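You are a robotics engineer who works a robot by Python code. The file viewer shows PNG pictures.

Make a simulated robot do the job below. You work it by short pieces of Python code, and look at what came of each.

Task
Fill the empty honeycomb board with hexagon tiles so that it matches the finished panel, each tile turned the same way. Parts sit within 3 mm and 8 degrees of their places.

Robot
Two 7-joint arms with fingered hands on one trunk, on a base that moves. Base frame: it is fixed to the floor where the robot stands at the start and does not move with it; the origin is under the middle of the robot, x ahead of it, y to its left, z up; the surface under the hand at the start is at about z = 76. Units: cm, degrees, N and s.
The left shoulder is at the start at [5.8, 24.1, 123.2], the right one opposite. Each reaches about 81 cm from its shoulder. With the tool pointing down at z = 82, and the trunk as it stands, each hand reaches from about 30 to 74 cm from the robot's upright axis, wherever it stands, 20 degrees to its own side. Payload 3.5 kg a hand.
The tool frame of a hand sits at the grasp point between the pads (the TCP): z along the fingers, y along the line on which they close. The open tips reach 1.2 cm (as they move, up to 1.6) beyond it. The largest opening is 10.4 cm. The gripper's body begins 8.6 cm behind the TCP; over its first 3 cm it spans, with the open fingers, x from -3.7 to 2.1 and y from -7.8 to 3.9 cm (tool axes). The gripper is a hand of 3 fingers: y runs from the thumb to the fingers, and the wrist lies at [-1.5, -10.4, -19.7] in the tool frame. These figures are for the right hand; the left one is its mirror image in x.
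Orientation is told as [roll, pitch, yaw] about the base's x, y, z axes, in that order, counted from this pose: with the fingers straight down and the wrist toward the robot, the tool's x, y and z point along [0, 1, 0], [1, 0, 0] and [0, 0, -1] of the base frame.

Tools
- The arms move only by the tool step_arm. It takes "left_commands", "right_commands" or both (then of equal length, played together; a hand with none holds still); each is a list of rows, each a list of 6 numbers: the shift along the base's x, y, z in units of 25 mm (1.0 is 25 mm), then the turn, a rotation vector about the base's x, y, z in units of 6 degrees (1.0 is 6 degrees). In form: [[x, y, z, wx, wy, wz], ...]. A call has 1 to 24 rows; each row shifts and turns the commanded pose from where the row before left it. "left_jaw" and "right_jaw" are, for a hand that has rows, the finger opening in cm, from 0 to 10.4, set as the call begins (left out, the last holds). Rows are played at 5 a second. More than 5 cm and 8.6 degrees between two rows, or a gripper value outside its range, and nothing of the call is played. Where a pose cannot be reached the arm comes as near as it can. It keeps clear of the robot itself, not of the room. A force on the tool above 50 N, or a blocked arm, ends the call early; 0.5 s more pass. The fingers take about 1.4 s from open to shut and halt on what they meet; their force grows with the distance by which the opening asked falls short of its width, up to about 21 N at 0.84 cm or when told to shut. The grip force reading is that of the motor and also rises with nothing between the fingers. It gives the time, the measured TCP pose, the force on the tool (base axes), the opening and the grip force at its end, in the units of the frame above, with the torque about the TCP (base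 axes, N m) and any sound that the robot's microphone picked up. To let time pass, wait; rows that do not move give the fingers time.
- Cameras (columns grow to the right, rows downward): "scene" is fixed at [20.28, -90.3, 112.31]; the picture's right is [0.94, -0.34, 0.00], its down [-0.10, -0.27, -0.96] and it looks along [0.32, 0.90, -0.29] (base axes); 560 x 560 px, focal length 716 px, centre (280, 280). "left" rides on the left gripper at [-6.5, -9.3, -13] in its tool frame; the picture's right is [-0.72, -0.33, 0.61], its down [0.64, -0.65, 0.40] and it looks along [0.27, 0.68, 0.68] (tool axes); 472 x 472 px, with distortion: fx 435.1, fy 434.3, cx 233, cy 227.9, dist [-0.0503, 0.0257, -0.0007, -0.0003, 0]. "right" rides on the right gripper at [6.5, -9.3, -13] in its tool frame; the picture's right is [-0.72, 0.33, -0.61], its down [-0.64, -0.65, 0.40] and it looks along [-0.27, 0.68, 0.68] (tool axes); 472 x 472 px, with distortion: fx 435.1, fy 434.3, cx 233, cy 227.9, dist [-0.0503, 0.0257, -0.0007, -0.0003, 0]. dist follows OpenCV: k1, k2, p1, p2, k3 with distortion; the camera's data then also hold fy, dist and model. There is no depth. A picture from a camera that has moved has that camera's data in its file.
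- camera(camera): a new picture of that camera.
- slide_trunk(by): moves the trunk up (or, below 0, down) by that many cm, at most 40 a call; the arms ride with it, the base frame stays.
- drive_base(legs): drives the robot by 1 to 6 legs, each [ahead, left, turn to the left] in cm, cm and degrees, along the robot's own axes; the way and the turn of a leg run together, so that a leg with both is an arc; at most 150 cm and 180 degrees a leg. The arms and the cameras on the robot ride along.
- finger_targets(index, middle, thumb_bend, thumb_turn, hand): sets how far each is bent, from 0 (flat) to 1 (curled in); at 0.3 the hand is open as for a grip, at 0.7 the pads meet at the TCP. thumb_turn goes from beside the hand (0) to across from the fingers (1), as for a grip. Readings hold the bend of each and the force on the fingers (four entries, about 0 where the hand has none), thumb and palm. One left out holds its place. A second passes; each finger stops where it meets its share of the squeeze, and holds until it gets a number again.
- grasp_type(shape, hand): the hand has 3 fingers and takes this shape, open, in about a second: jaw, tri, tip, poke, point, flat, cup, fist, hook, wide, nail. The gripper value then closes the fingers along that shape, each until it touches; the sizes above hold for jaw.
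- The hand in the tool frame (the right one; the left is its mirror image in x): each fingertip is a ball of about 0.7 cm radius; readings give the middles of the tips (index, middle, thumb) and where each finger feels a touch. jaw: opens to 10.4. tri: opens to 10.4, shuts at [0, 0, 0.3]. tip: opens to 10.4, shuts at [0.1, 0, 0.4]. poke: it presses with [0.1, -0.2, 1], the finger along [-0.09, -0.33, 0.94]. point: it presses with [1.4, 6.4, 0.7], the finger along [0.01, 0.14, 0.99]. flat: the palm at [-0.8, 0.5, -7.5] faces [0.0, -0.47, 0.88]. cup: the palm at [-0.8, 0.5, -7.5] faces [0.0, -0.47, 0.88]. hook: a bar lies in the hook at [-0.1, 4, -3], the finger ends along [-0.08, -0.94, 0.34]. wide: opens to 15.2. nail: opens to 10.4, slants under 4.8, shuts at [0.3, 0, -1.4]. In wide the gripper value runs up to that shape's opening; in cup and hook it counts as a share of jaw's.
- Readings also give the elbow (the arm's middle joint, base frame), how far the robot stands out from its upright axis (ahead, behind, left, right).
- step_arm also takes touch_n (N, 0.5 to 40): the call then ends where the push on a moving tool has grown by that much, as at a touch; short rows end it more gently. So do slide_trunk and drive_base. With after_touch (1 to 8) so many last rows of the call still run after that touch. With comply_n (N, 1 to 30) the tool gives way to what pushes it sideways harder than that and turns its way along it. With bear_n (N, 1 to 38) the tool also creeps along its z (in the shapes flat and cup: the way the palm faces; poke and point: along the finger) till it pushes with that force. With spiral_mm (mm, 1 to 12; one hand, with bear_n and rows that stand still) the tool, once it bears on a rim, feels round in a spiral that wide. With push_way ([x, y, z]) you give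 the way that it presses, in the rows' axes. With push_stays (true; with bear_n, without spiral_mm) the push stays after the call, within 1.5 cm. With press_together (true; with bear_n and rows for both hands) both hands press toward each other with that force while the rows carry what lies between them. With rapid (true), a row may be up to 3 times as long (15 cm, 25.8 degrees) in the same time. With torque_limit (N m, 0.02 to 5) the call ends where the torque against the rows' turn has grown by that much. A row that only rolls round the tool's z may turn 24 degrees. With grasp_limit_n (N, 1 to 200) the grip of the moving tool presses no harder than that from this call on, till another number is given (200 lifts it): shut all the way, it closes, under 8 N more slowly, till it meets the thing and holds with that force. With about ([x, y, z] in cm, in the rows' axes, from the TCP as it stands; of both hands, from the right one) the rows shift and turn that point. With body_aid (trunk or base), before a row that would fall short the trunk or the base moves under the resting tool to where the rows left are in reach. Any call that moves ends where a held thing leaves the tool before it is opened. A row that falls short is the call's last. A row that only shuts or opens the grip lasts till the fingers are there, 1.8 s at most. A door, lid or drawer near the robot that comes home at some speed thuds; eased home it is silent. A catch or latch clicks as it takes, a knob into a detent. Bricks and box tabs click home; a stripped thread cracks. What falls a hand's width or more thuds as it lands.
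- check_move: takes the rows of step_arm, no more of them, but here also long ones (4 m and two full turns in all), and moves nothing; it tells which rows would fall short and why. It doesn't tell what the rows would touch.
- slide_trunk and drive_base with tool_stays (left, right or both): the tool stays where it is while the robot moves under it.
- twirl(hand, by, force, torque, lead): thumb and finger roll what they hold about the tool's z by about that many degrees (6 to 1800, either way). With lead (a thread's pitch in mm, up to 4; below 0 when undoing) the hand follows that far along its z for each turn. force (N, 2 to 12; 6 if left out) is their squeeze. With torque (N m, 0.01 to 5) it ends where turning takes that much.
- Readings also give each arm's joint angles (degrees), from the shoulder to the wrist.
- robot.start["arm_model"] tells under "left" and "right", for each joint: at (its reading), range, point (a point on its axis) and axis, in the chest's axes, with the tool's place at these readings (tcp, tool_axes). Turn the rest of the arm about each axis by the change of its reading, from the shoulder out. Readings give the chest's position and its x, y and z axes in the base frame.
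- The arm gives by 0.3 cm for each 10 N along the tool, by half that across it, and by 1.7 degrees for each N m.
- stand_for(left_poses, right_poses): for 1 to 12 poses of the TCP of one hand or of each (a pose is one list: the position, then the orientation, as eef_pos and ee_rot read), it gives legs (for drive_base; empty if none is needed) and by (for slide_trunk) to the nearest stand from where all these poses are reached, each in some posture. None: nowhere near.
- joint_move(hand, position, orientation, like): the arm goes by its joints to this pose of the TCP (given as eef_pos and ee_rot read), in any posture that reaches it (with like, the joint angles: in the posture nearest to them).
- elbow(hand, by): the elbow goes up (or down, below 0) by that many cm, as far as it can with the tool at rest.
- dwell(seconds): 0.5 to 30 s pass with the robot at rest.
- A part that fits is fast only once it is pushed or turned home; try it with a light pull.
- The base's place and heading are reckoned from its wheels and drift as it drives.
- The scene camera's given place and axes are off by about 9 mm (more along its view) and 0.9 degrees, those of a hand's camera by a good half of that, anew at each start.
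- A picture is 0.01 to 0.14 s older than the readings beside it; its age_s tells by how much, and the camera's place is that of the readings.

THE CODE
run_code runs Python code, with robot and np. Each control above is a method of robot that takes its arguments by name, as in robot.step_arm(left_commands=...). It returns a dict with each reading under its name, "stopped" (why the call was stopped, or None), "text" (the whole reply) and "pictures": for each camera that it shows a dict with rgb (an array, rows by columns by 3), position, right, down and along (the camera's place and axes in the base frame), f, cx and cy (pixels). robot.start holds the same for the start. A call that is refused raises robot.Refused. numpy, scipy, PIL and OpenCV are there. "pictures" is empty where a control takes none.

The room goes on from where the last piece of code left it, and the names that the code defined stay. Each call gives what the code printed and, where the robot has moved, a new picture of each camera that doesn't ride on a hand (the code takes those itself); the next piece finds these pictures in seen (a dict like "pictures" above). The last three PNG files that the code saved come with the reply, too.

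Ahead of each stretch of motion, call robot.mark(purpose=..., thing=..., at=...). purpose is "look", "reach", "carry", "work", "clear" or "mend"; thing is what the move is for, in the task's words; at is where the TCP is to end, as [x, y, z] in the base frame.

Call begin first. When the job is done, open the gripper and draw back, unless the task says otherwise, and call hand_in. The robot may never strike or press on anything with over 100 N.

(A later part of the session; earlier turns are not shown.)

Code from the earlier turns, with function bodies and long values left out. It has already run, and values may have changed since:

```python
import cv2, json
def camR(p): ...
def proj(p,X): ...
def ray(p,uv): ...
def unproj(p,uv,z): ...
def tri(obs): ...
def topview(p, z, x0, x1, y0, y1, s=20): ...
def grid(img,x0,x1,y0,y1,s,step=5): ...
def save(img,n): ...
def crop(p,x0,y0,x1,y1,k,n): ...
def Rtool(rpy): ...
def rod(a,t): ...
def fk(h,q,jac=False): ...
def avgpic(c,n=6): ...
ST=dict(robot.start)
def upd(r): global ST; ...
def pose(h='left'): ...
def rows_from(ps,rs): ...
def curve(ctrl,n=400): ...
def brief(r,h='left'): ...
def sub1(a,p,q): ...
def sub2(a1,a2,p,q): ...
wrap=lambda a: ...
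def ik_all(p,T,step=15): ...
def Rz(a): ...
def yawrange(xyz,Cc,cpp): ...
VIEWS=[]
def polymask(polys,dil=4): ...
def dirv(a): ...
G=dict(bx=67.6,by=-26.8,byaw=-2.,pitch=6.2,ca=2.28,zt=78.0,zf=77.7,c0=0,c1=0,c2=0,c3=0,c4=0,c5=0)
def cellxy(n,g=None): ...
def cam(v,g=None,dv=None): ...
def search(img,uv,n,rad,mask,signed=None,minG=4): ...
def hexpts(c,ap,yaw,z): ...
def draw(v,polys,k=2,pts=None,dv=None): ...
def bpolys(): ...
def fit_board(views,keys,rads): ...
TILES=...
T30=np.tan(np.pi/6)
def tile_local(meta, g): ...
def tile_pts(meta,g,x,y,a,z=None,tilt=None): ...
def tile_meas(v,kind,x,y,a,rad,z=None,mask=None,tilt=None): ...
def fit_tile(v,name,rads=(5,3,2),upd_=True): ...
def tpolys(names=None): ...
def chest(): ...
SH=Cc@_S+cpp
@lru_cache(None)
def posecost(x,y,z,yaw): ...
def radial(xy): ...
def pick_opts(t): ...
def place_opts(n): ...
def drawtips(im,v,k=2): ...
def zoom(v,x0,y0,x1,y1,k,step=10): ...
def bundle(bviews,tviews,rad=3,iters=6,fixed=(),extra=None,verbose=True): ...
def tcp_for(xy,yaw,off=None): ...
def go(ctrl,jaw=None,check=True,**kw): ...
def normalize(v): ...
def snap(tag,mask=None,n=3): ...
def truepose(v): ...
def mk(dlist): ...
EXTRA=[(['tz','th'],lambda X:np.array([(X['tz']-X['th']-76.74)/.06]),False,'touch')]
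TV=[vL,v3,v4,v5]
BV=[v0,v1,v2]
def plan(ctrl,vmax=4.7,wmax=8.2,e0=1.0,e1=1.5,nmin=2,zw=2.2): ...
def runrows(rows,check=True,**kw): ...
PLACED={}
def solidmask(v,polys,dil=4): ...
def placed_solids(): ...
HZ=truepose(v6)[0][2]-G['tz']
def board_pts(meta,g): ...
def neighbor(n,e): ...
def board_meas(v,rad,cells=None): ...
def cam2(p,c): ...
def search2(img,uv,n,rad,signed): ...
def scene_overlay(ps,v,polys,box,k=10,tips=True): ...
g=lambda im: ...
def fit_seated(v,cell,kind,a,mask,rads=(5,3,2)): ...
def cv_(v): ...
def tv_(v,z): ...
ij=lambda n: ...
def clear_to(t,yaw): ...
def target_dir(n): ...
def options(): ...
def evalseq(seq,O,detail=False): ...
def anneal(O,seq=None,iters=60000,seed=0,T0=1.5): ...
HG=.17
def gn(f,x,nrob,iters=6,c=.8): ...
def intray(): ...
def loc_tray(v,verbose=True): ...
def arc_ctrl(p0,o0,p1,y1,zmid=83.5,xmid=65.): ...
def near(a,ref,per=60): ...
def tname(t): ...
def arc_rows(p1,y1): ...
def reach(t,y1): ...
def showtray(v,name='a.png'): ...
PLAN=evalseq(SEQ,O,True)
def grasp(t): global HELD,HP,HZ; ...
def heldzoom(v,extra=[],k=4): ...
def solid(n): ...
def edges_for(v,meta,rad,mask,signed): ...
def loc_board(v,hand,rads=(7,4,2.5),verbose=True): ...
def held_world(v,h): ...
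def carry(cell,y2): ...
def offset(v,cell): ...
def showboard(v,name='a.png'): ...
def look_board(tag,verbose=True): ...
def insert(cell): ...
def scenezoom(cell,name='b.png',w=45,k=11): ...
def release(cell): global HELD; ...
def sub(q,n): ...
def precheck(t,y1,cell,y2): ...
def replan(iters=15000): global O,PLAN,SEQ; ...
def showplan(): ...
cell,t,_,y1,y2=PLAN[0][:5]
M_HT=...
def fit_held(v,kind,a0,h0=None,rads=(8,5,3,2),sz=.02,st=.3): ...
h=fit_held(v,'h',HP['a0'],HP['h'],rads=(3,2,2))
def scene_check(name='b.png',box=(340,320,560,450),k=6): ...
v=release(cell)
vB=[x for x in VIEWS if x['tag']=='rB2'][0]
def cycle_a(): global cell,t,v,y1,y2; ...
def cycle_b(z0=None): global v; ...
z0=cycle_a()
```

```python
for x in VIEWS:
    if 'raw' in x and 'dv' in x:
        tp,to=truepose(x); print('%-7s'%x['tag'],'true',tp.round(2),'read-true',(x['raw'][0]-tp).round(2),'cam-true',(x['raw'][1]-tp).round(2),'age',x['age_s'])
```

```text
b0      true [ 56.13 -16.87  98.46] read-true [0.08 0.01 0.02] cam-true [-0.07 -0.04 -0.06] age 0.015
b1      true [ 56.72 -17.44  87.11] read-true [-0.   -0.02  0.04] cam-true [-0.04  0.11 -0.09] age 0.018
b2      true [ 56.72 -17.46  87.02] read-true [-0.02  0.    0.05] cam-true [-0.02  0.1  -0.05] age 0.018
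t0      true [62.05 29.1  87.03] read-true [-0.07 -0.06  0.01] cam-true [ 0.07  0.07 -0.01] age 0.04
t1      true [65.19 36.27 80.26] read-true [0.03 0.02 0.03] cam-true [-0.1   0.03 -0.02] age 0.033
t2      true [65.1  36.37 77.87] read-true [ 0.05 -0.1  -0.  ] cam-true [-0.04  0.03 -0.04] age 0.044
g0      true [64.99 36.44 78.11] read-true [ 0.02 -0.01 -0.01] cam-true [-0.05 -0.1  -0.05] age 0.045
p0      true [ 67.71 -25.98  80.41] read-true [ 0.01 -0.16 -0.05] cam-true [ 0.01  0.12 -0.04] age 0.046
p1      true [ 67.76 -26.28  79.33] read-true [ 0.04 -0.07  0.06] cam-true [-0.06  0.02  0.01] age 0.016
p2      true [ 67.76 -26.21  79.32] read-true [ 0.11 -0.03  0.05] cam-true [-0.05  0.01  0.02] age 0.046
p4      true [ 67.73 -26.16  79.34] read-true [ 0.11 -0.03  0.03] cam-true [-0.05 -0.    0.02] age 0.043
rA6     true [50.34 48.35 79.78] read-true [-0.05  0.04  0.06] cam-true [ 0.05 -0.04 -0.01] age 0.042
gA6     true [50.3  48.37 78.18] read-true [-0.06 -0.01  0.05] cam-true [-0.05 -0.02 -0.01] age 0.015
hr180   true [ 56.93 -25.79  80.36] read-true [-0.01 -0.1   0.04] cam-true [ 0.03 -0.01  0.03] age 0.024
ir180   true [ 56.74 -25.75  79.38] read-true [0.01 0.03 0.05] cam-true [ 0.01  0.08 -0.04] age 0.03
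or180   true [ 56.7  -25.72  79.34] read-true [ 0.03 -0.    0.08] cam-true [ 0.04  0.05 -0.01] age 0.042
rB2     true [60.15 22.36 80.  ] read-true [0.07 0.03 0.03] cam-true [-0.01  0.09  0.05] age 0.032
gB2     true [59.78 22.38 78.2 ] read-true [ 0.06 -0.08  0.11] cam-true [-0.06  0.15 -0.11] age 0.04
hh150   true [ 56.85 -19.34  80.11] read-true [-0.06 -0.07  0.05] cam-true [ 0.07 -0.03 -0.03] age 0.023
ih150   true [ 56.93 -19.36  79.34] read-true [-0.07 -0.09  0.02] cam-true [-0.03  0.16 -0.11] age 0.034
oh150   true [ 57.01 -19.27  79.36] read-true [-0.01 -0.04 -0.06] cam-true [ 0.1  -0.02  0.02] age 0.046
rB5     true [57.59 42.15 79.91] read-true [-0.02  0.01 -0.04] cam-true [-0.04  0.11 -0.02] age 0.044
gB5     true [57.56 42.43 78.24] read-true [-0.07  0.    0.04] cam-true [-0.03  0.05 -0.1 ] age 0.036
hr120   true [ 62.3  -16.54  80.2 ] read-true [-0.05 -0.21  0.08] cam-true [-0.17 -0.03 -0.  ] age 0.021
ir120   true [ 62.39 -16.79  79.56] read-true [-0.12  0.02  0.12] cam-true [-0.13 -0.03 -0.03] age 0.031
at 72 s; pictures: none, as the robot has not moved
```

```python
BIAS=np.array([-.015,-.035])
def offset(v,cell):
    X,a=held_world(v,v['h']); b=(Rtool(truepose(v)[1])@np.r_[BIAS,0])[:2]
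    return cellxy(cell)+b-X[:2],near(30+G['byaw'],a)-a,X[2]-G['th']-G['zt']
def nudge(cell):
    v=VIEWS[-1]; d,dy,ht=offset(v,cell); assert np.linalg.norm(d)<.4
    dl=[[d[0],d[1],.03,0,0,dy],[0,0,-.05]]+[[0,0,-.11]]*5
    r=upd(robot.step_arm(left_commands=mk(dl),touch_n=2.5))
    print(' nudge',d.round(2),round(dy,1),'t',r['t'],(r['stopped'] or 'no stop')[:17],'F',r['left_force'],r['left_finger forces'],r.get('left_touch'))
    v=look_board('n'+cell); d,dy,ht=offset(v,cell); print(' left over',d.round(2),round(dy,1),'underside over rim %.2f'%ht,'tcp over rim %.2f'%(truepose(v)[0][2]-G['zt']))
    return v,d,dy,ht
def finish(v,d,ht,z0=None):
    z1=g(heldzoom(v,bpolys(),4)); ok=ht<-.07 and np.linalg.norm(d)<.18
    ims=([z0] if z0 is not None else [])+[z1]
    if ok:
        v=release(cell); ims.append(g(draw(v,bpolys(),k=4,dv=v['dv'])[215*4:415*4,180*4:360*4]))
    else: print('NOT RELEASED')
    im=np.hstack(ims); save(cv2.resize(im,None,fx=.7,fy=.7,interpolation=cv2.INTER_AREA),'b.png'); scene_check('c.png')
    return ok
def cycle_b(z0=None):
    v=carry(cell,y2); v,d,dy,ht=insert(cell)
    if ht>=-.07 and np.linalg.norm(d)>.05: v,d,dy,ht=nudge(cell)
    return finish(v,d,ht,z0)
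v,d,dy,ht=nudge(cell); finish(v,d,ht)
```

```text
nudge [-0.05  0.12] 0.2 t 73.2 stopped in row 5  F [-1.3, 0.7, 1.0] [3.7, 2.1, 0.1, 0.0, 5.7, 0.0] [[-0.66, 2.1, 0.3], [1.06, 2.12, 0.4], [0.01, -2.36, 0.47]]
 dv [ 0.11  0.   -0.06 -0.07 -0.08  0.01] sd [0.015 0.019 0.019] n 221 20 res 0.17
 in hand [ 0.1  -0.14  0.19 -0.45 -0.02 -0.04] 33 0.37 False
 left over [-0.04  0.06] 0.2 underside over rim -0.03 tcp over rim 1.40
NOT RELEASED
at 73 s; pictures: scene, b.png, c.png
```

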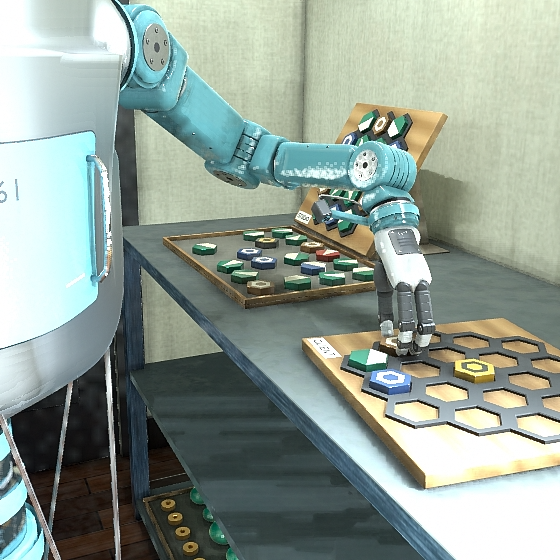

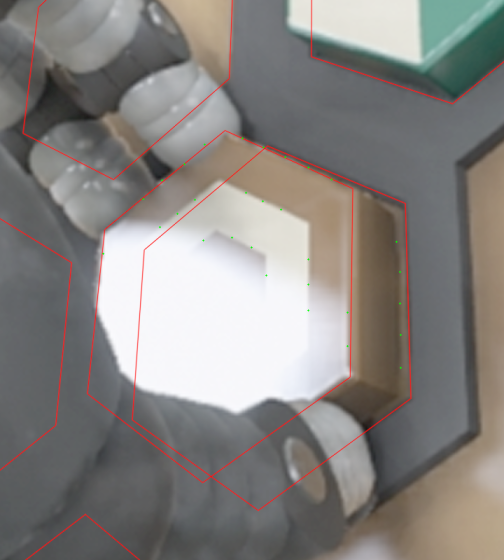

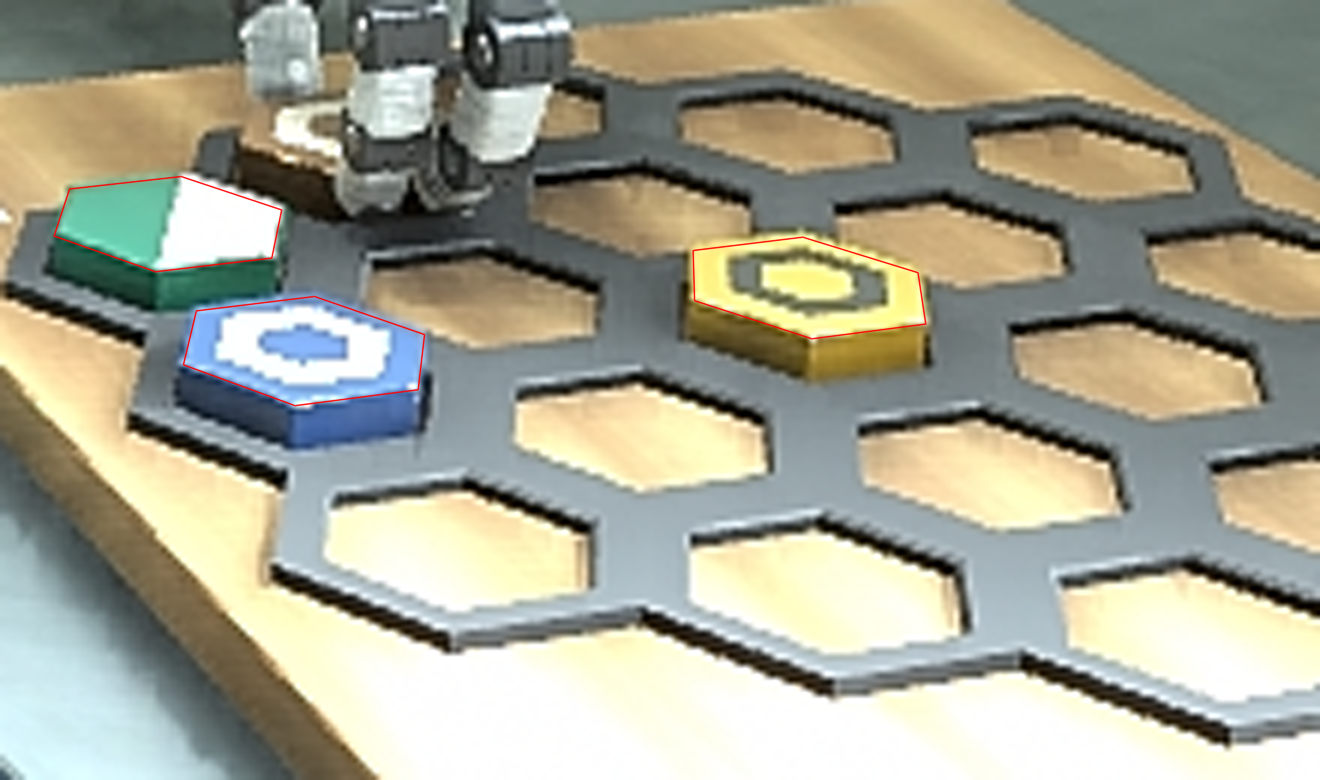

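```python
V={x['tag']:x for x in VIEWS}
save(np.hstack([g(zoom(V[k],280,262,335,385,7,10)) for k in ('ir180','ir120','nr120')]),'a.png')
ps=avgpic('scene',6); vv=V['nr120']; m_=vv['mask']
save(g(scene_overlay(ps,vv,vv['held']['poly']+[hexpts(cellxy('r120'),G['ca'],G['byaw'],G['zt'])],(365,322,435,365),16)),'b.png')
print(ST['left_ee_rot'],truepose(vv),ST['left_moment'],ST['left_fingertips'])
```

```text
[0.1, 0.1, -92.4] (array([ 62.37764636, -16.7295867 ,  79.49954418]), array([ 2.44409185e-01,  7.48745401e-02, -9.23756984e+01])) [0.03, -0.04, -0.03] [[-0.62, 2.55, 0.36], [1.12, 2.55, 0.38], [0.03, -2.77, 0.3]]
at 73 s; pictures: a.png, b.png
```

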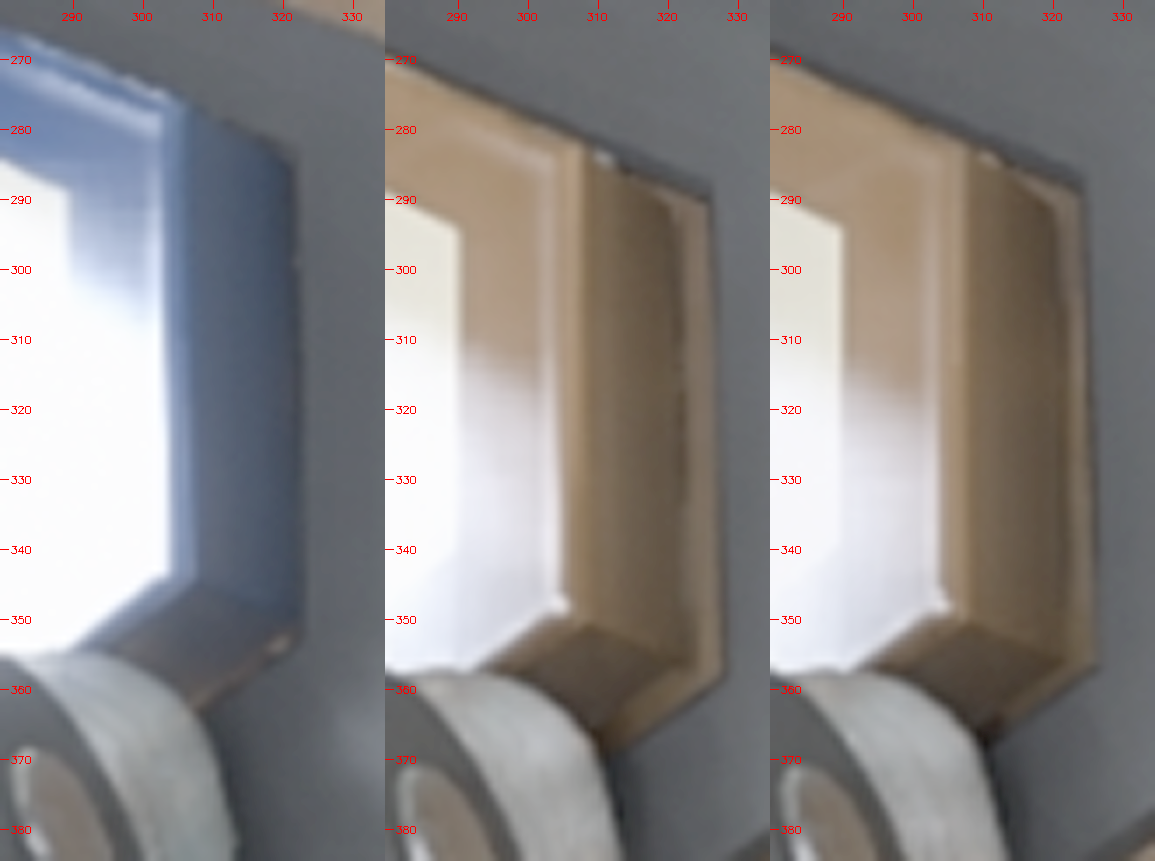

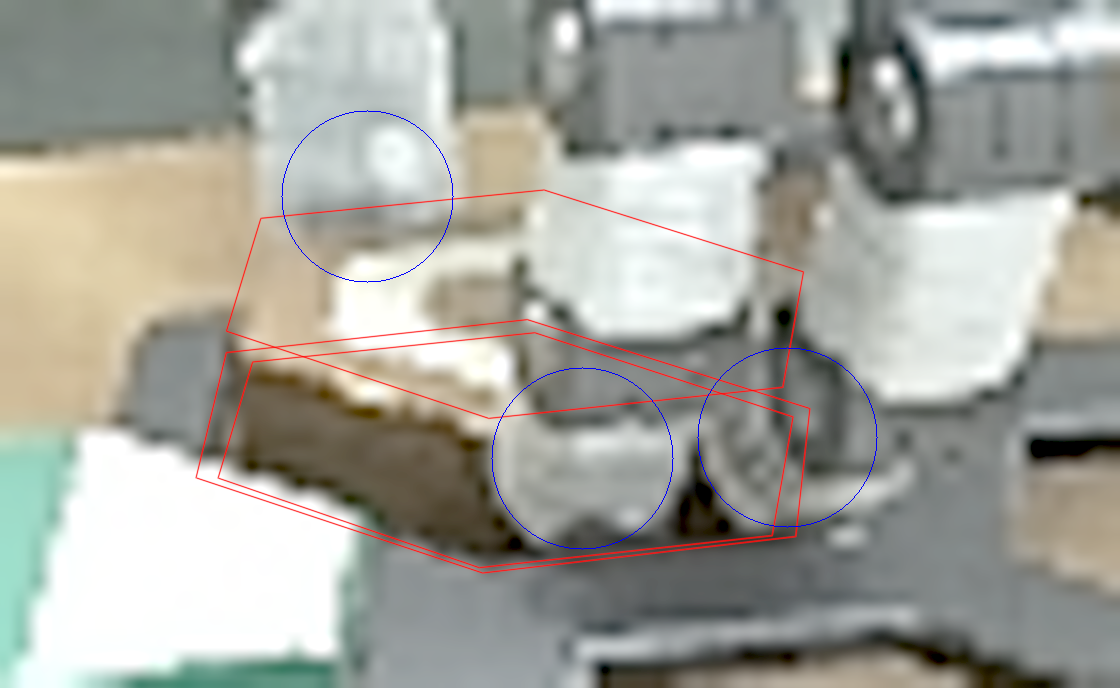

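```python
BIAS=np.array([-.04,-.075])
def nudge(cell,gain=1.3):
    v=VIEWS[-1]; d,dy,ht=offset(v,cell); assert np.linalg.norm(d)<.4
    d=d*gain; dl=[[d[0],d[1],.05,0,0,dy],[0,0,-.05]]+[[0,0,-.11]]*5
    r=upd(robot.step_arm(left_commands=mk(dl),touch_n=2.5))
    print(' nudge',d.round(2),round(dy,1),'t',r['t'],(r['stopped'] or 'no stop')[:17],'F',r['left_force'],r['left_finger forces'],r.get('left_touch'))
    v=look_board('n'+cell); d,dy,ht=offset(v,cell); print(' left over',d.round(2),round(dy,1),'underside over rim %.2f'%ht,'tcp over rim %.2f'%(truepose(v)[0][2]-G['zt']))
    return v,d,dy,ht
v,d,dy,ht=nudge(cell); finish(v,d,ht)
```

```text
nudge [-0.09  0.13] 0.2 t 74.9 stopped in row 6  F [0.4, 0.1, 1.3] [3.7, 2.2, 0.0, 0.0, 5.9, 0.1] [[-0.61, 2.13, 0.36], [1.12, 2.1, 0.36], [-0.09, -2.3, 0.4]]
 dv [ 0.06  0.   -0.03 -0.14 -0.08  0.03] sd [0.015 0.02  0.019] n 221 20 res 0.14
 in hand [ 0.15 -0.11  0.19 -0.84 -0.03  0.03] 29 0.44 False
 left over [ 0.03 -0.03] -0.3 underside over rim -0.18 tcp over rim 1.25
 open t 76.0 w 4.77 F [1.0, 0.2, 0.0] [0.1, 0.6, 0.1, 0.1, 0.1, 0.1] [None, [0.64, 3.13, 1.16], None] seated [-1.00e-02  4.00e-02 -1.15e+00  9.00e-02  1.42e+00  8.10e-01  2.50e+01]
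at 76 s; pictures: scene, b.png, c.png
```

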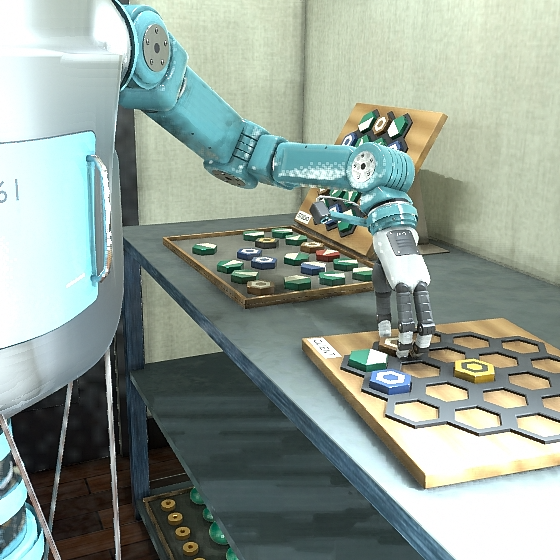

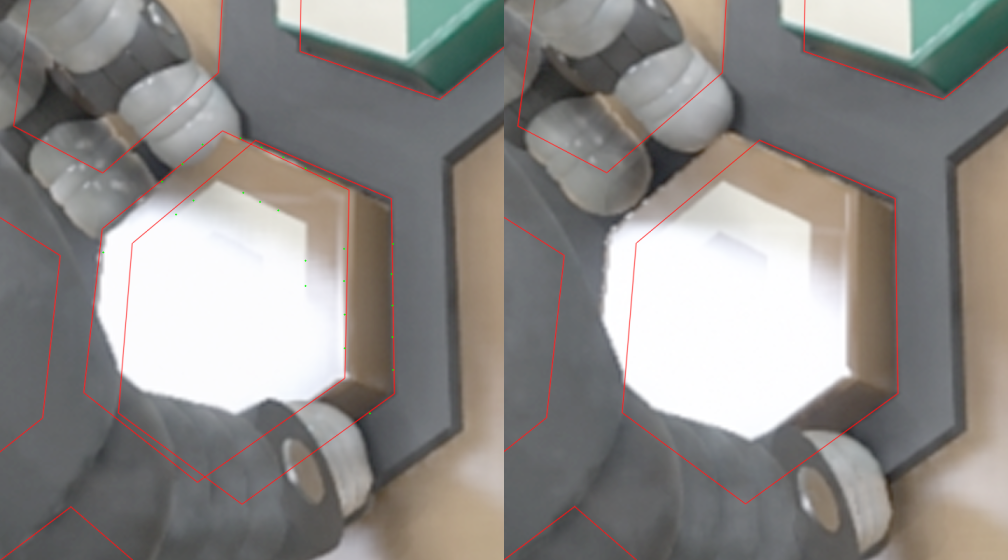

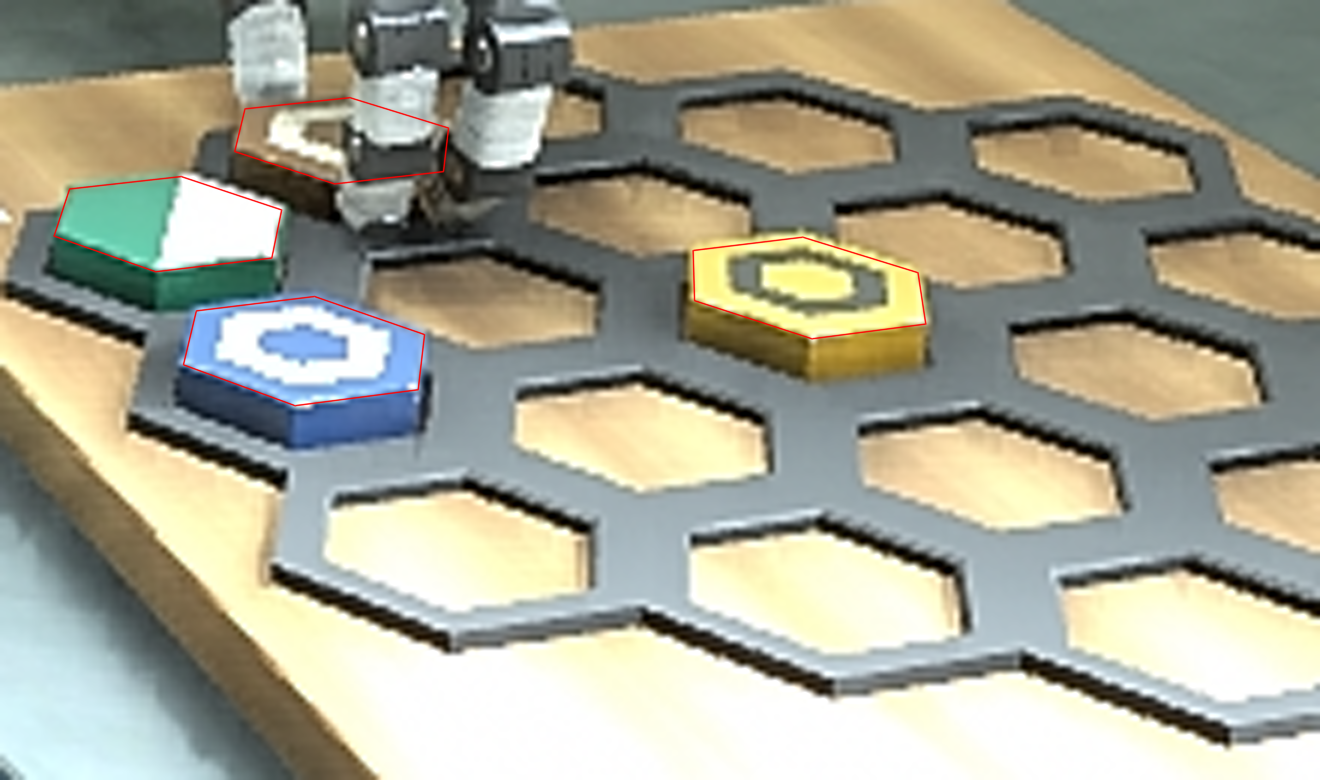

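```python
np.set_printoptions(suppress=True,linewidth=160)
z0=cycle_a(); cycle_b(z0)
```

```text
== h210 D1 ['h', 'green'] 33 -32 clear 0.23 (False, False)
reach D1 19 t 80.2 stop None pos [74.14, 17.29, 80.11] rot [-0.1, 0.4, 33.3] F [0.2, 0.1, 0.0] w 4.86 gf 0.1 elb [39.02, 22.68, 93.77] q [-19.2, 38.4, 44.7, 111.8, 18.7, -85.9, 56.0]
 dv [-0.02 -0.01 -0.    0.    0.   -0.  ] res 0.47 {'D1': [0.02, 0.01, 0.37, 33.0]}
 grasp corr [ 0.07 -0.03] 0.4 t 82.4 w 4.02 F [-0.2, 0.7, -0.2] [2.9, 1.9, 0.1, 0.0, 4.8, 0.0] [[-0.64, 2.09, 0.36], [1.07, 2.11, 0.38], [0.03, -2.3, 0.29]]
 held [ 0.18 -0.15  0.14  1.29  0.03  0.02] 25 0.53 moved {}
carry h210 16 t 86.0 stop None pos [56.86, -32.18, 80.22] rot [-0.2, 0.1, -32.7] F [-0.4, 0.0, -1.3] w 4.02 gf 6.1 elb [48.17, 0.49, 88.76] q [32.2, 23.0, -36.6, 118.5, 4.3, -96.6, 50.0]
 dv [ 0.03  0.01  0.01 -0.01  0.01 -0.03] sd [0.025 0.017 0.03 ] n 116 3 res 0.20
 in hand [ 0.21 -0.14  0.14  0.22 -0.05  0.09] 29 0.19 True
 insert corr [-0.16 -0.14] 0.4 t 88.3 stopped in row 9  F [0.4, 0.3, 0.5] [3.5, 2.1, 0.1, 0.0, 5.3, 0.0] [[-0.52, 2.11, 0.28], [1.06, 2.19, 0.47], [0.07, -2.41, 0.32]]
 dv [-0.01  0.04 -0.05  0.03  0.03  0.06] sd [0.027 0.015 0.027] n 105 4 res 0.18
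 in hand [ 0.22 -0.15  0.14  1.32 -0.05  0.08] 27 0.51 False
 left over [0.01 0.06] -0.6 underside over rim -0.16 tcp over rim 1.22
 open t 89.5 w 4.79 F [0.2, 0.4, 0.4] [0.1, 0.2, 0.0, 0.0, 0.0, 0.1] None seated [-0.02 -0.03 -1.82  0.06 -1.15  0.17 20.  ]
at 90 s; pictures: scene, a.png, b.png, c.png
```

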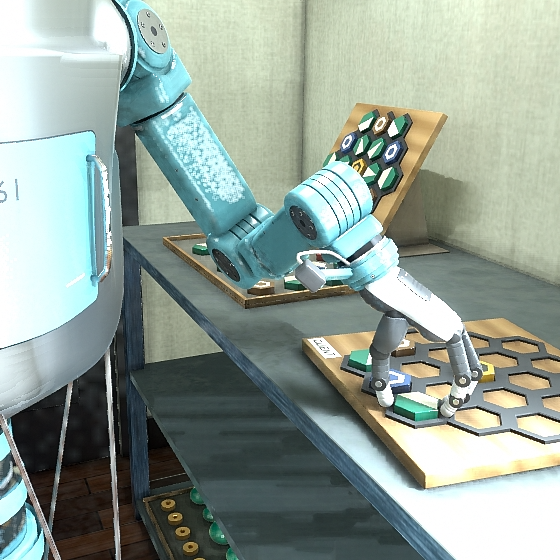

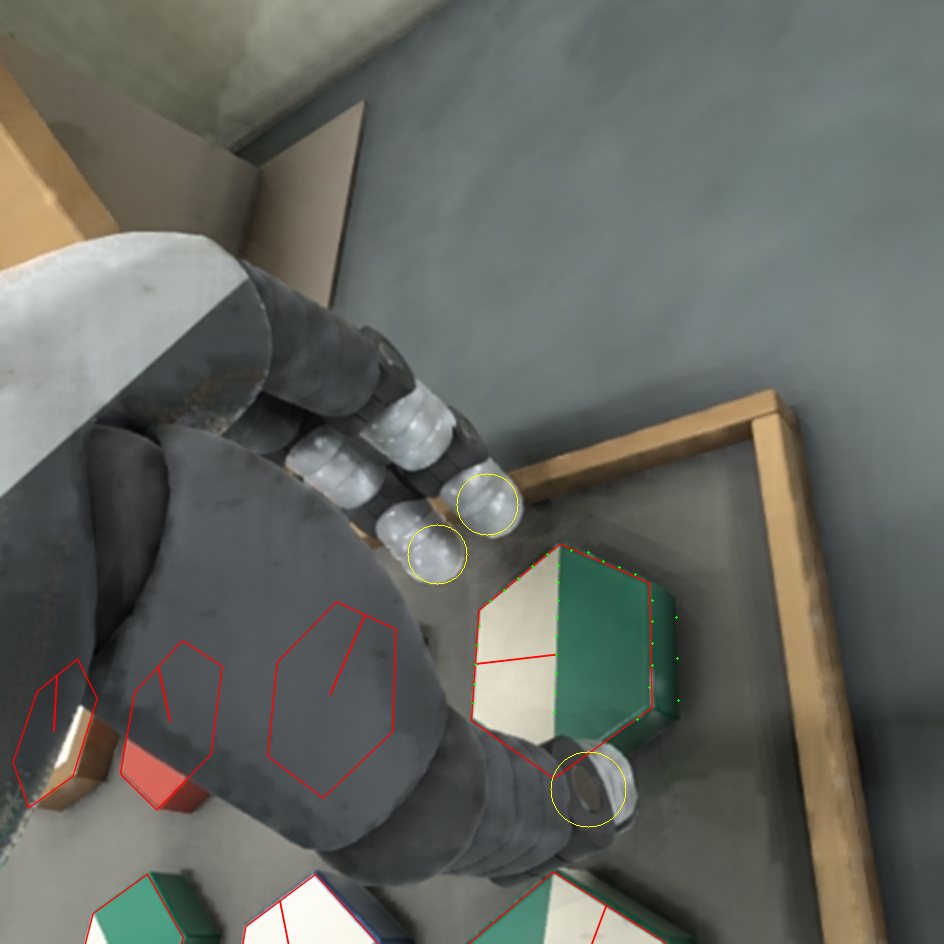

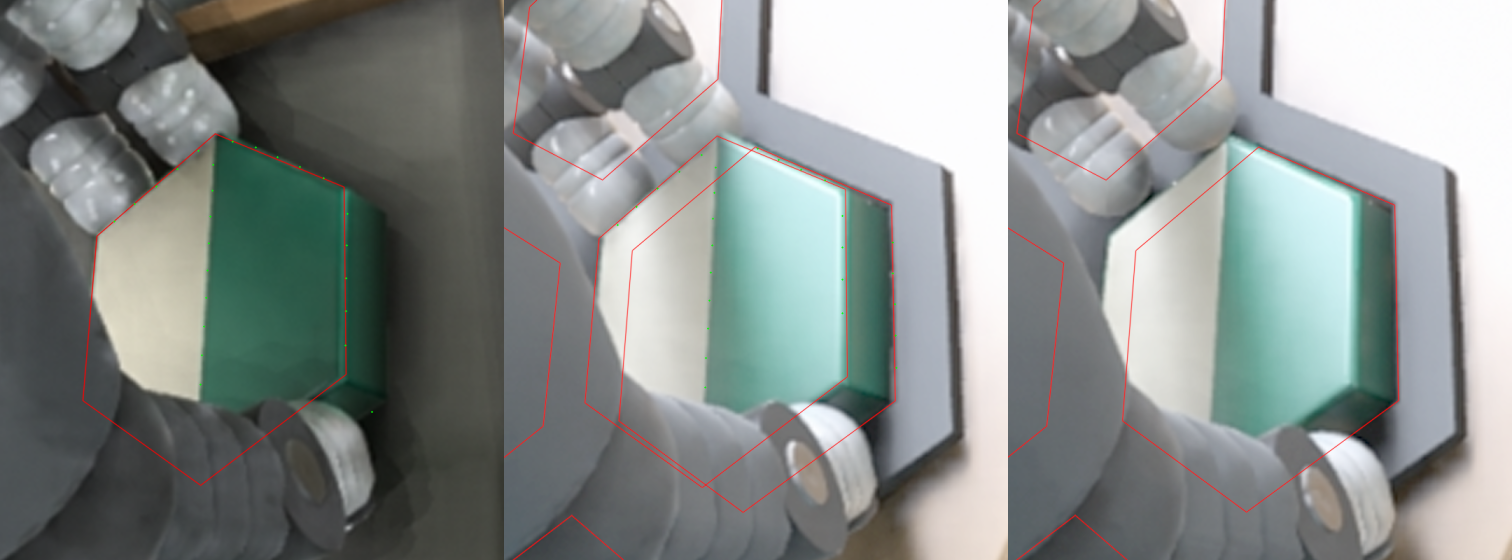

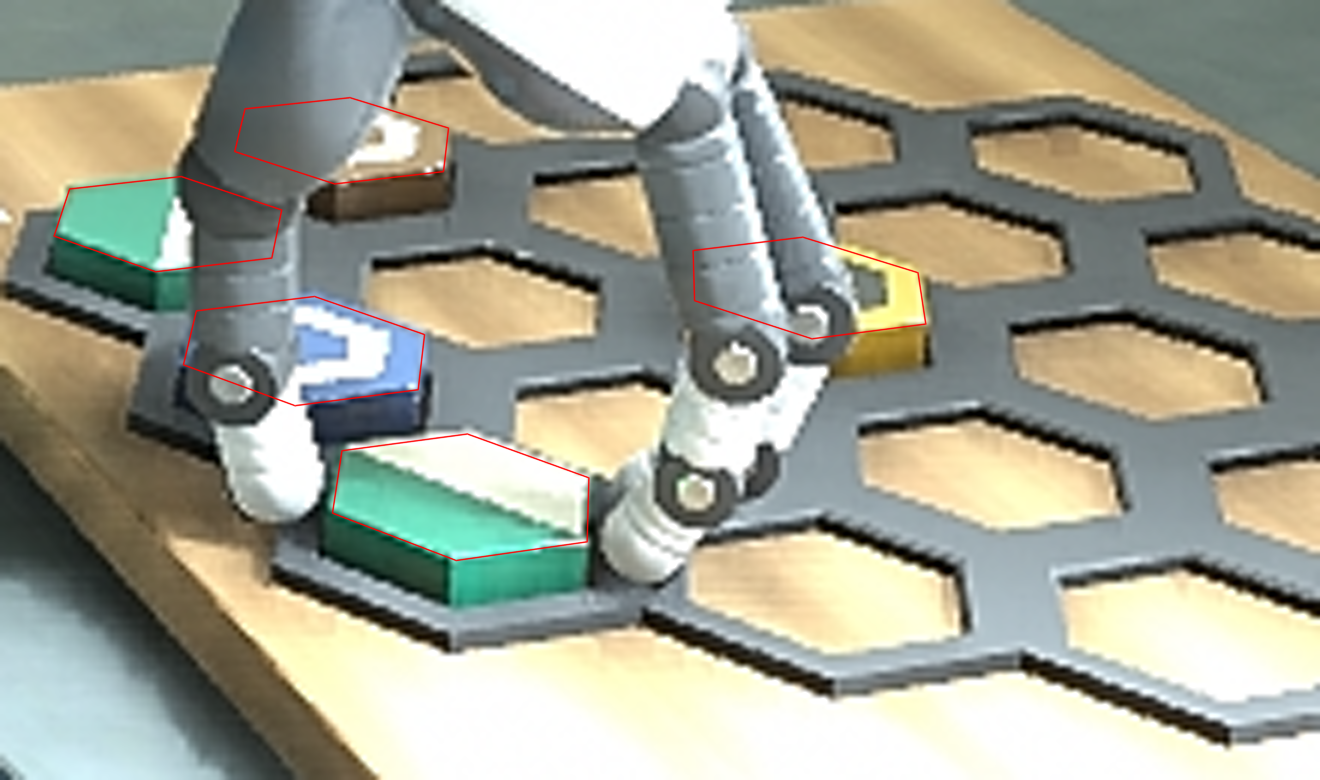

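```python
z0=cycle_a(); cycle_b(z0)
```

```text
== h90 A5 ['h', 'green'] 32 -92 clear 0.79 (False, False)
Traceback (most recent call last):
  File "code52", line 2, in <module>
    z0=cycle_a(); cycle_b(z0)
  File "code46", line 12, in cycle_a
    assert tx.startswith('every row'),tx
           ~~~~~~~~~~~~~^^^^^^^^^^^^^
AssertionError: left hand would fall short: row 4, 5, 6, 7, 8, 9, 10, 11, 12, 13, 14, 15, 16, 17, 18 (row 4: joint 4 at its end (1 is at the shoulder); short by 4.6 cm and 4.0 degrees; another posture of the arm reaches the last pose; with body_aid the robot looks for a place from which the rows are in reach)
at 90 s; pictures: scene
```

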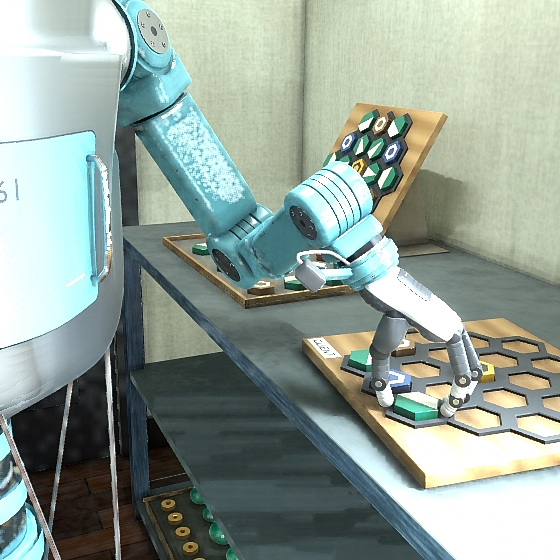

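```python
def wristd(p,yaw): return np.linalg.norm(np.array(p)+Rtool([0,0,yaw])@[1.5,-10.4,-19.7]-SH)
def arc_ctrl(p0,o0,p1,y1,zmid=83.5,dmin=28.,lag=0.):
    p0=np.array(p0,float);p1=np.array(p1,float); c=[np.r_[p0,o0],np.r_[p0+[0,0,1],o0],np.r_[p0+[0,0,3],o0]]
    dend=[wristd(p0+[0,0,3],o0[2]),wristd(p1+[0,0,2],y1)]
    for f in(.1,.3,.5,.7,.9):
        m=p0+(p1-p0)*f; m[2]=zmid-2.5*(f-.5)**2*2; ff=f+lag*4*f*(1-f); yw=o0[2]+(y1-o0[2])*ff
        need=dmin
        if f==.1: need=min(dmin,dend[0]+2)
        if f==.9: need=min(dmin,dend[1]+2)
        u=np.r_[m[:2]-SH[:2],0]; u/=np.linalg.norm(u)
        while wristd(m,yw)<need: m=m+.25*u
        c.append(np.r_[m,0,0,yw])
    return c+[np.r_[p1+[0,0,2.],0,0,y1],np.r_[p1+[0,0,.7],0,0,y1],np.r_[p1,0,0,y1]]
ALTS=[{},dict(dmin=31.),dict(dmin=34.,zmid=83),dict(dmin=31.,lag=.15),dict(dmin=31.,lag=-.15),dict(dmin=37.,zmid=83)]
def arc_rows(p1,y1):
    tp,to=truepose(VIEWS[-1]); err=None
    for kw in ALTS:
        rows,q=plan(arc_ctrl(tp,to,p1,y1,**kw))
        if len(rows)>24: rows,q=plan(arc_ctrl(tp,to,p1,y1,**kw),vmax=4.95,wmax=8.5,zw=1.8)
        tx=robot.check_move(left_commands=rows if len(rows)<=24 else rows_from(sub(q,24)[:,:3],sub(q,24)[:,3:]))['text']
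        if tx.startswith('every row'): return rows,q
        err=err or tx
    raise RuntimeError(err)
def precheck(t,y1,cell,y2):
    tp,to=truepose(VIEWS[-1]); y1=near(TILES[t][4],y1); p1=[*tcp_for(TILES[t][2:4],y1),G['tz']+HG]; p2=[*tcp_for(cellxy(cell),y2),G['zt']+1.25]
    for kw in ALTS:
        q1=plan(arc_ctrl(tp,to,p1,y1,**kw))[1]; q2=plan(arc_ctrl(p1,[0,0,y1],p2,y2,**kw))[1]
        q=np.r_[sub(q1,12),sub(q2,12)[1:]]
        tx=robot.check_move(left_commands=rows_from(q[:,:3],q[:,3:]))['text'].split('\n')[0]
        if tx.startswith('every row'): print(' path',kw); break
    return tx
z0=cycle_a(); cycle_b(z0)
```

```text
== h90 A5 ['h', 'green'] 32 -92 clear 0.79 (False, False)
 path {}
reach A5 21 t 94.0 stop None pos [51.37, 41.74, 79.83] rot [-0.4, 0.0, 31.6] F [0.2, 0.2, 0.2] w 4.9 gf 0.1 elb [17.42, 23.48, 99.63] q [-51.3, 6.1, 81.7, 104.8, 57.0, -55.8, 8.3]
 dv [-0.08  0.04 -0.01 -0.01  0.05  0.05] res 0.27 {'A5': [-0.05, -0.15, 1.44, 37.0], 'B4': [-0.03, -0.0, -0.03, 69.0], 'C5': [0.07, 0.02, -0.27, 75.0], 'C6': [0.04, 0.02, 0.09, 32.0], 'D5': [-0.14, -0.06, 11.83, 48.0], 'D6': [0.06, -0.01, 0.44, 57.0]}
 grasp corr [-0.1  -0.19] 1.8 t 96.2 w 4.04 F [-0.9, -0.4, 0.7] [2.8, 1.6, 0.1, 0.1, 4.5, 0.1] [[-0.58, 2.18, 0.39], [1.12, 2.17, 0.43], [-0.1, -2.2, 0.29]]
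 held [ 0.19 -0.08  0.16  1.12  0.04  0.04] 28 0.67 moved {}
Traceback (most recent call last):
  File "code53", line 33, in <module>
    z0=cycle_a(); cycle_b(z0)
  File "code46", line 14, in cycle_a
    v=grasp(t); HP['n']=v['held']['n']; return heldzoom(v)
  File "code38", line 24, in grasp
    assert 3.7<r['left_grip_width']<4.45 and v['held']['med']<.6 and np.hypot(h[0]-.15,h[1]+.1)<.4 and abs(h[3])<7,'odd grasp'
           ^^^^^^^^^^^^^^^^^^^^^^^^^^^^^^^^^^^^^^^^^^^^^^^^^^^^^^^^^^^^^^^^^^^^^^^^^^^^^^^^^^^^^^^^^^^^^^^^^^^^^^^
AssertionError: odd grasp
at 96 s; pictures: scene, a.png
```

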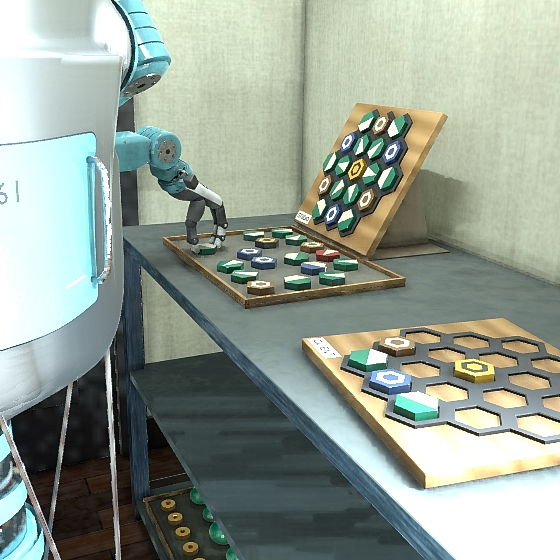

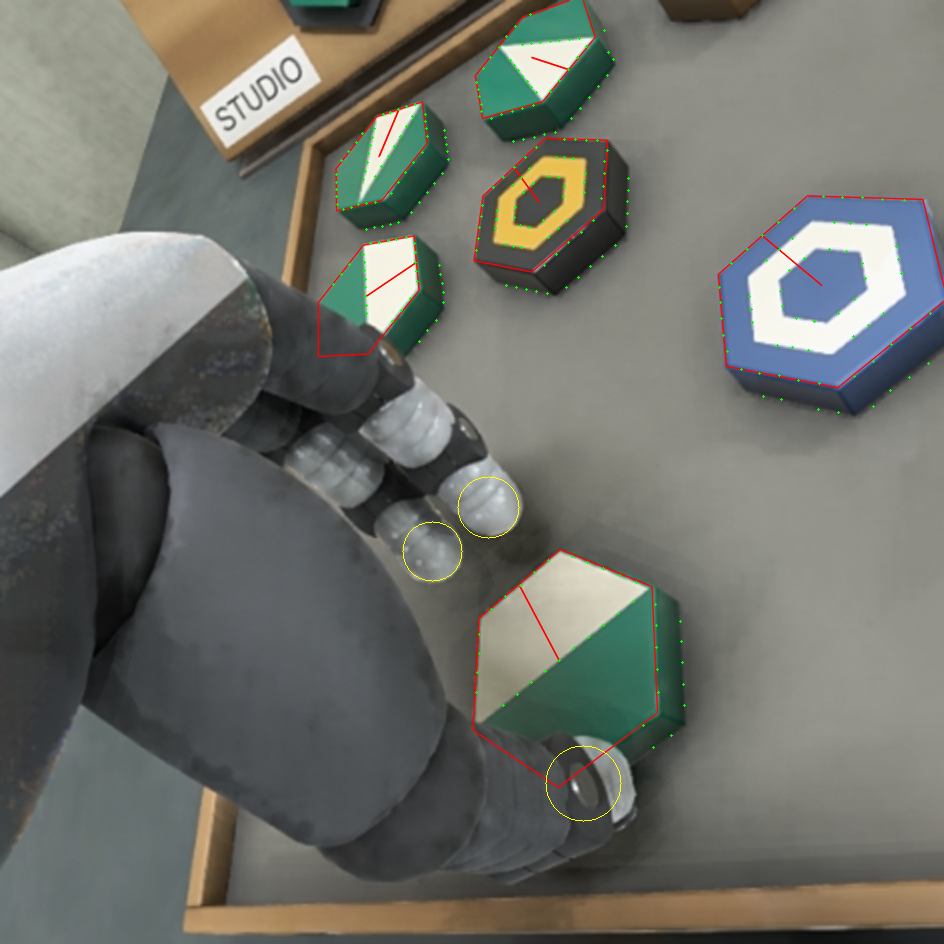

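```python
v=VIEWS[-1]; HP['n']=v['held']['n']; save(g(heldzoom(v,k=5)),'a.png'); print(v['dv'].round(2),v['seen'],HZ)
```

```text
[-0.04  0.02 -0.02  0.02  0.    0.04] {'B4': array([-0.01,  0.  , -0.12, 71.  ]), 'C5': array([ 0.01, -0.01, -0.03, 72.  ]), 'C6': array([ 0.03,  0.  , -0.11, 39.  ]), 'D5': array([-0.01, -0.01,  0.2 , 33.  ]), 'D6': array([ 0.02, -0.01,  0.33, 58.  ])} 0.1522702926762065
at 96 s; pictures: a.png
```

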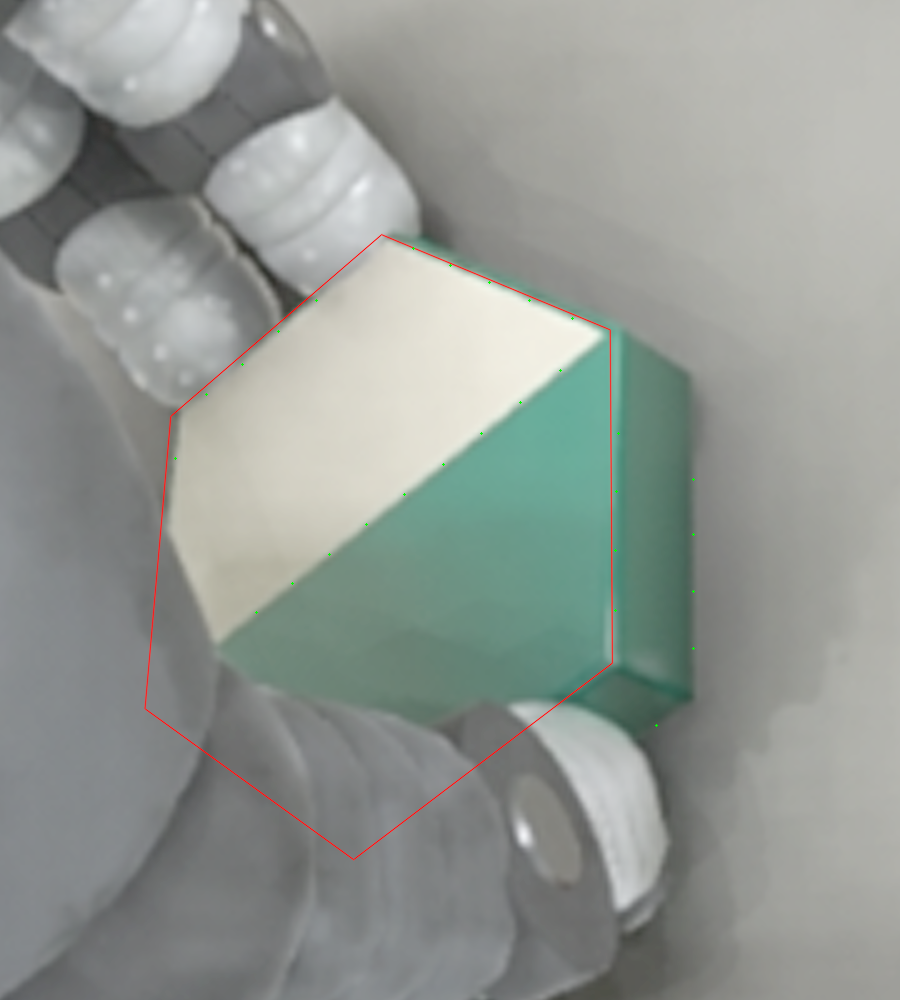

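```python
G.update(tw=2.1,tn=2.2); TK=['ta','th','wa','ri','ro','tz','tw','tn']
def tile_local(meta,g):
    ty,e,t=meta.T; ap=np.select([ty<2,ty==4,ty==5,ty==6,ty==7],[g['ta'],g['ri'],g['ro'],g['tw'],g['tn']],0)
    xy=ap[:,None]*(dirv(e)+t[:,None]*T30*dirv(e+90))
    k=ty==2; xy[k]=np.c_[0*t,t*g['tw']/np.cos(np.pi/6)][k]
    k=ty==3; s=(t+1)/2; xy[k]=np.c_[g['tw']*(1-s)-g['wa']*s,np.sign(e)*g['tw']*T30*(1-s)][k]
    return np.c_[xy,np.where(ty==1,-g['th'],0)]
def tile_meas(v,kind,x,y,a,rad,z=None,mask=None,tilt=None):
    p=cam(v,dv=v.get('dv')); meta=[]; ts=(-.7,-.35,0,.35,.7)
    zz=G['tz'] if z is None else z
    for e in range(0,360,60):
        nn=dirv(e+a); d=p['position']-np.r_[np.array([x,y])+G['ta']*nn,zz]; fc=d[:2]@nn/np.linalg.norm(d)
        white=(kind=='h' and e in(0,60,300)) or (kind=='w' and e==0)
        for t in ts:
            if white: meta.append((6,e,t))
            elif fc<-.02: meta.append((0,e,t))
            elif fc>.3: meta.append((7,e,t))
            if fc>(.2 if white else .05): meta.append((1,e,t))
        if kind=='r':
            for t in(-.4,.4): meta+= [(4,e,t),(5,e,t),(5,e,0)]
    if kind=='h': meta+=[(2,0,t) for t in np.linspace(-.8,.8,11)]
    if kind=='w': meta+=[(3,s,t) for s in(1,-1) for t in np.linspace(-.7,.5,7)]
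    meta=np.array(meta,float); uv=proj(p,tile_pts(meta,G,x,y,a,z,tilt)); tg=proj(p,tile_pts(meta+[0,0,.02],G,x,y,a,z,tilt))-uv
    n=np.stack([-tg[:,1],tg[:,0]],1); n/=np.linalg.norm(n,axis=1)[:,None]+1e-9
    m,ok,b=search(v['rgb'],uv,n,rad,v['mask'] if mask is None else mask,minG=4)
    return meta[ok],m[ok],n[ok]
# refit only the tile's shape, each sighting with its own pose
obs=[]
for x in VIEWS:
    if x['tag'][0]=='r' and 'seen' in x:
        for n in x['seen']:
            f_=fit_tile(x,n,(4,2.5),False)
            if f_ and f_[3]>30 and np.linalg.norm(cam(x)['position']-[f_[0],f_[1],78])<26: obs.append([x,n,list(f_[:3])])
ks=['ta','th','wa','ri','ro','tw','tn']
for it in range(2):
    ms=[tile_meas(x,TILES[n][0],*q,2.5) for x,n,q in obs]; cams=[cam(x,dv=x['dv']) for x,n,q in obs]
    def f(z):
        g_=dict(G); g_.update(zip(ks,z)); return np.concatenate([((proj(cams[i],tile_pts(m[0],g_,*z[7+3*i:10+3*i]))-m[1])*m[2]).sum(1) for i,m in enumerate(ms)])
    z,r_,sd=gn(f,[G[k] for k in ks]+sum([o_[2] for o_ in obs],[]),10**6,4); G.update(zip(ks,z))
    for i,o_ in enumerate(obs): o_[2]=list(z[7+3*i:10+3*i])
print(len(obs),{k:round(float(G[k]),3) for k in ks},sd[:7].round(3),np.median(np.abs(r_)))
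for x in VIEWS:
    if x['tag'] in('gA6','gB2','gB5','gD1','gA5'):
        n=x['tag'][1:]; old=x['held']['h']; HZ=truepose(x)[0][2]-G['tz']; a0=round((TILES[n][4]-truepose(x)[1][2])/60)*60
        h=fit_held(x,TILES[n][0],a0,old,rads=(3,2,2)); print(n,old.round(2),h.round(2),x['held']['n'],round(x['held']['med'],2))
HP['h']=h; HP['n']=v['held']['n']
```

```text
14 {'ta': 2.141, 'th': 1.327, 'wa': 2.147, 'ri': 0.839, 'ro': 1.503, 'tw': 2.112, 'tn': 2.205} [0.005 0.017 0.119 0.005 0.004 0.008 0.007] 0.17881100858860016
A6 [ 0.09 -0.05  0.15  0.6   0.12  0.04] [ 0.   -0.06  0.13  0.25 -0.08  0.09] 57 0.19
B2 [ 0.26 -0.03  0.18  0.19  0.05 -0.05] [ 0.23 -0.04  0.15  0.27  0.07 -0.06] 33 0.32
B5 [ 0.11 -0.13  0.18  0.64  0.07 -0.09] [ 0.12 -0.12  0.19 -0.01  0.04 -0.07] 53 0.25
D1 [ 0.18 -0.15  0.14  1.29  0.03  0.02] [ 0.19 -0.1   0.14  0.31  0.03  0.03] 27 0.28
A5 [ 0.19 -0.08  0.16  1.12  0.04  0.04] [ 0.18 -0.05  0.16  0.18  0.    0.07] 30 0.18
at 96 s; pictures: none, as the robot has not moved
```

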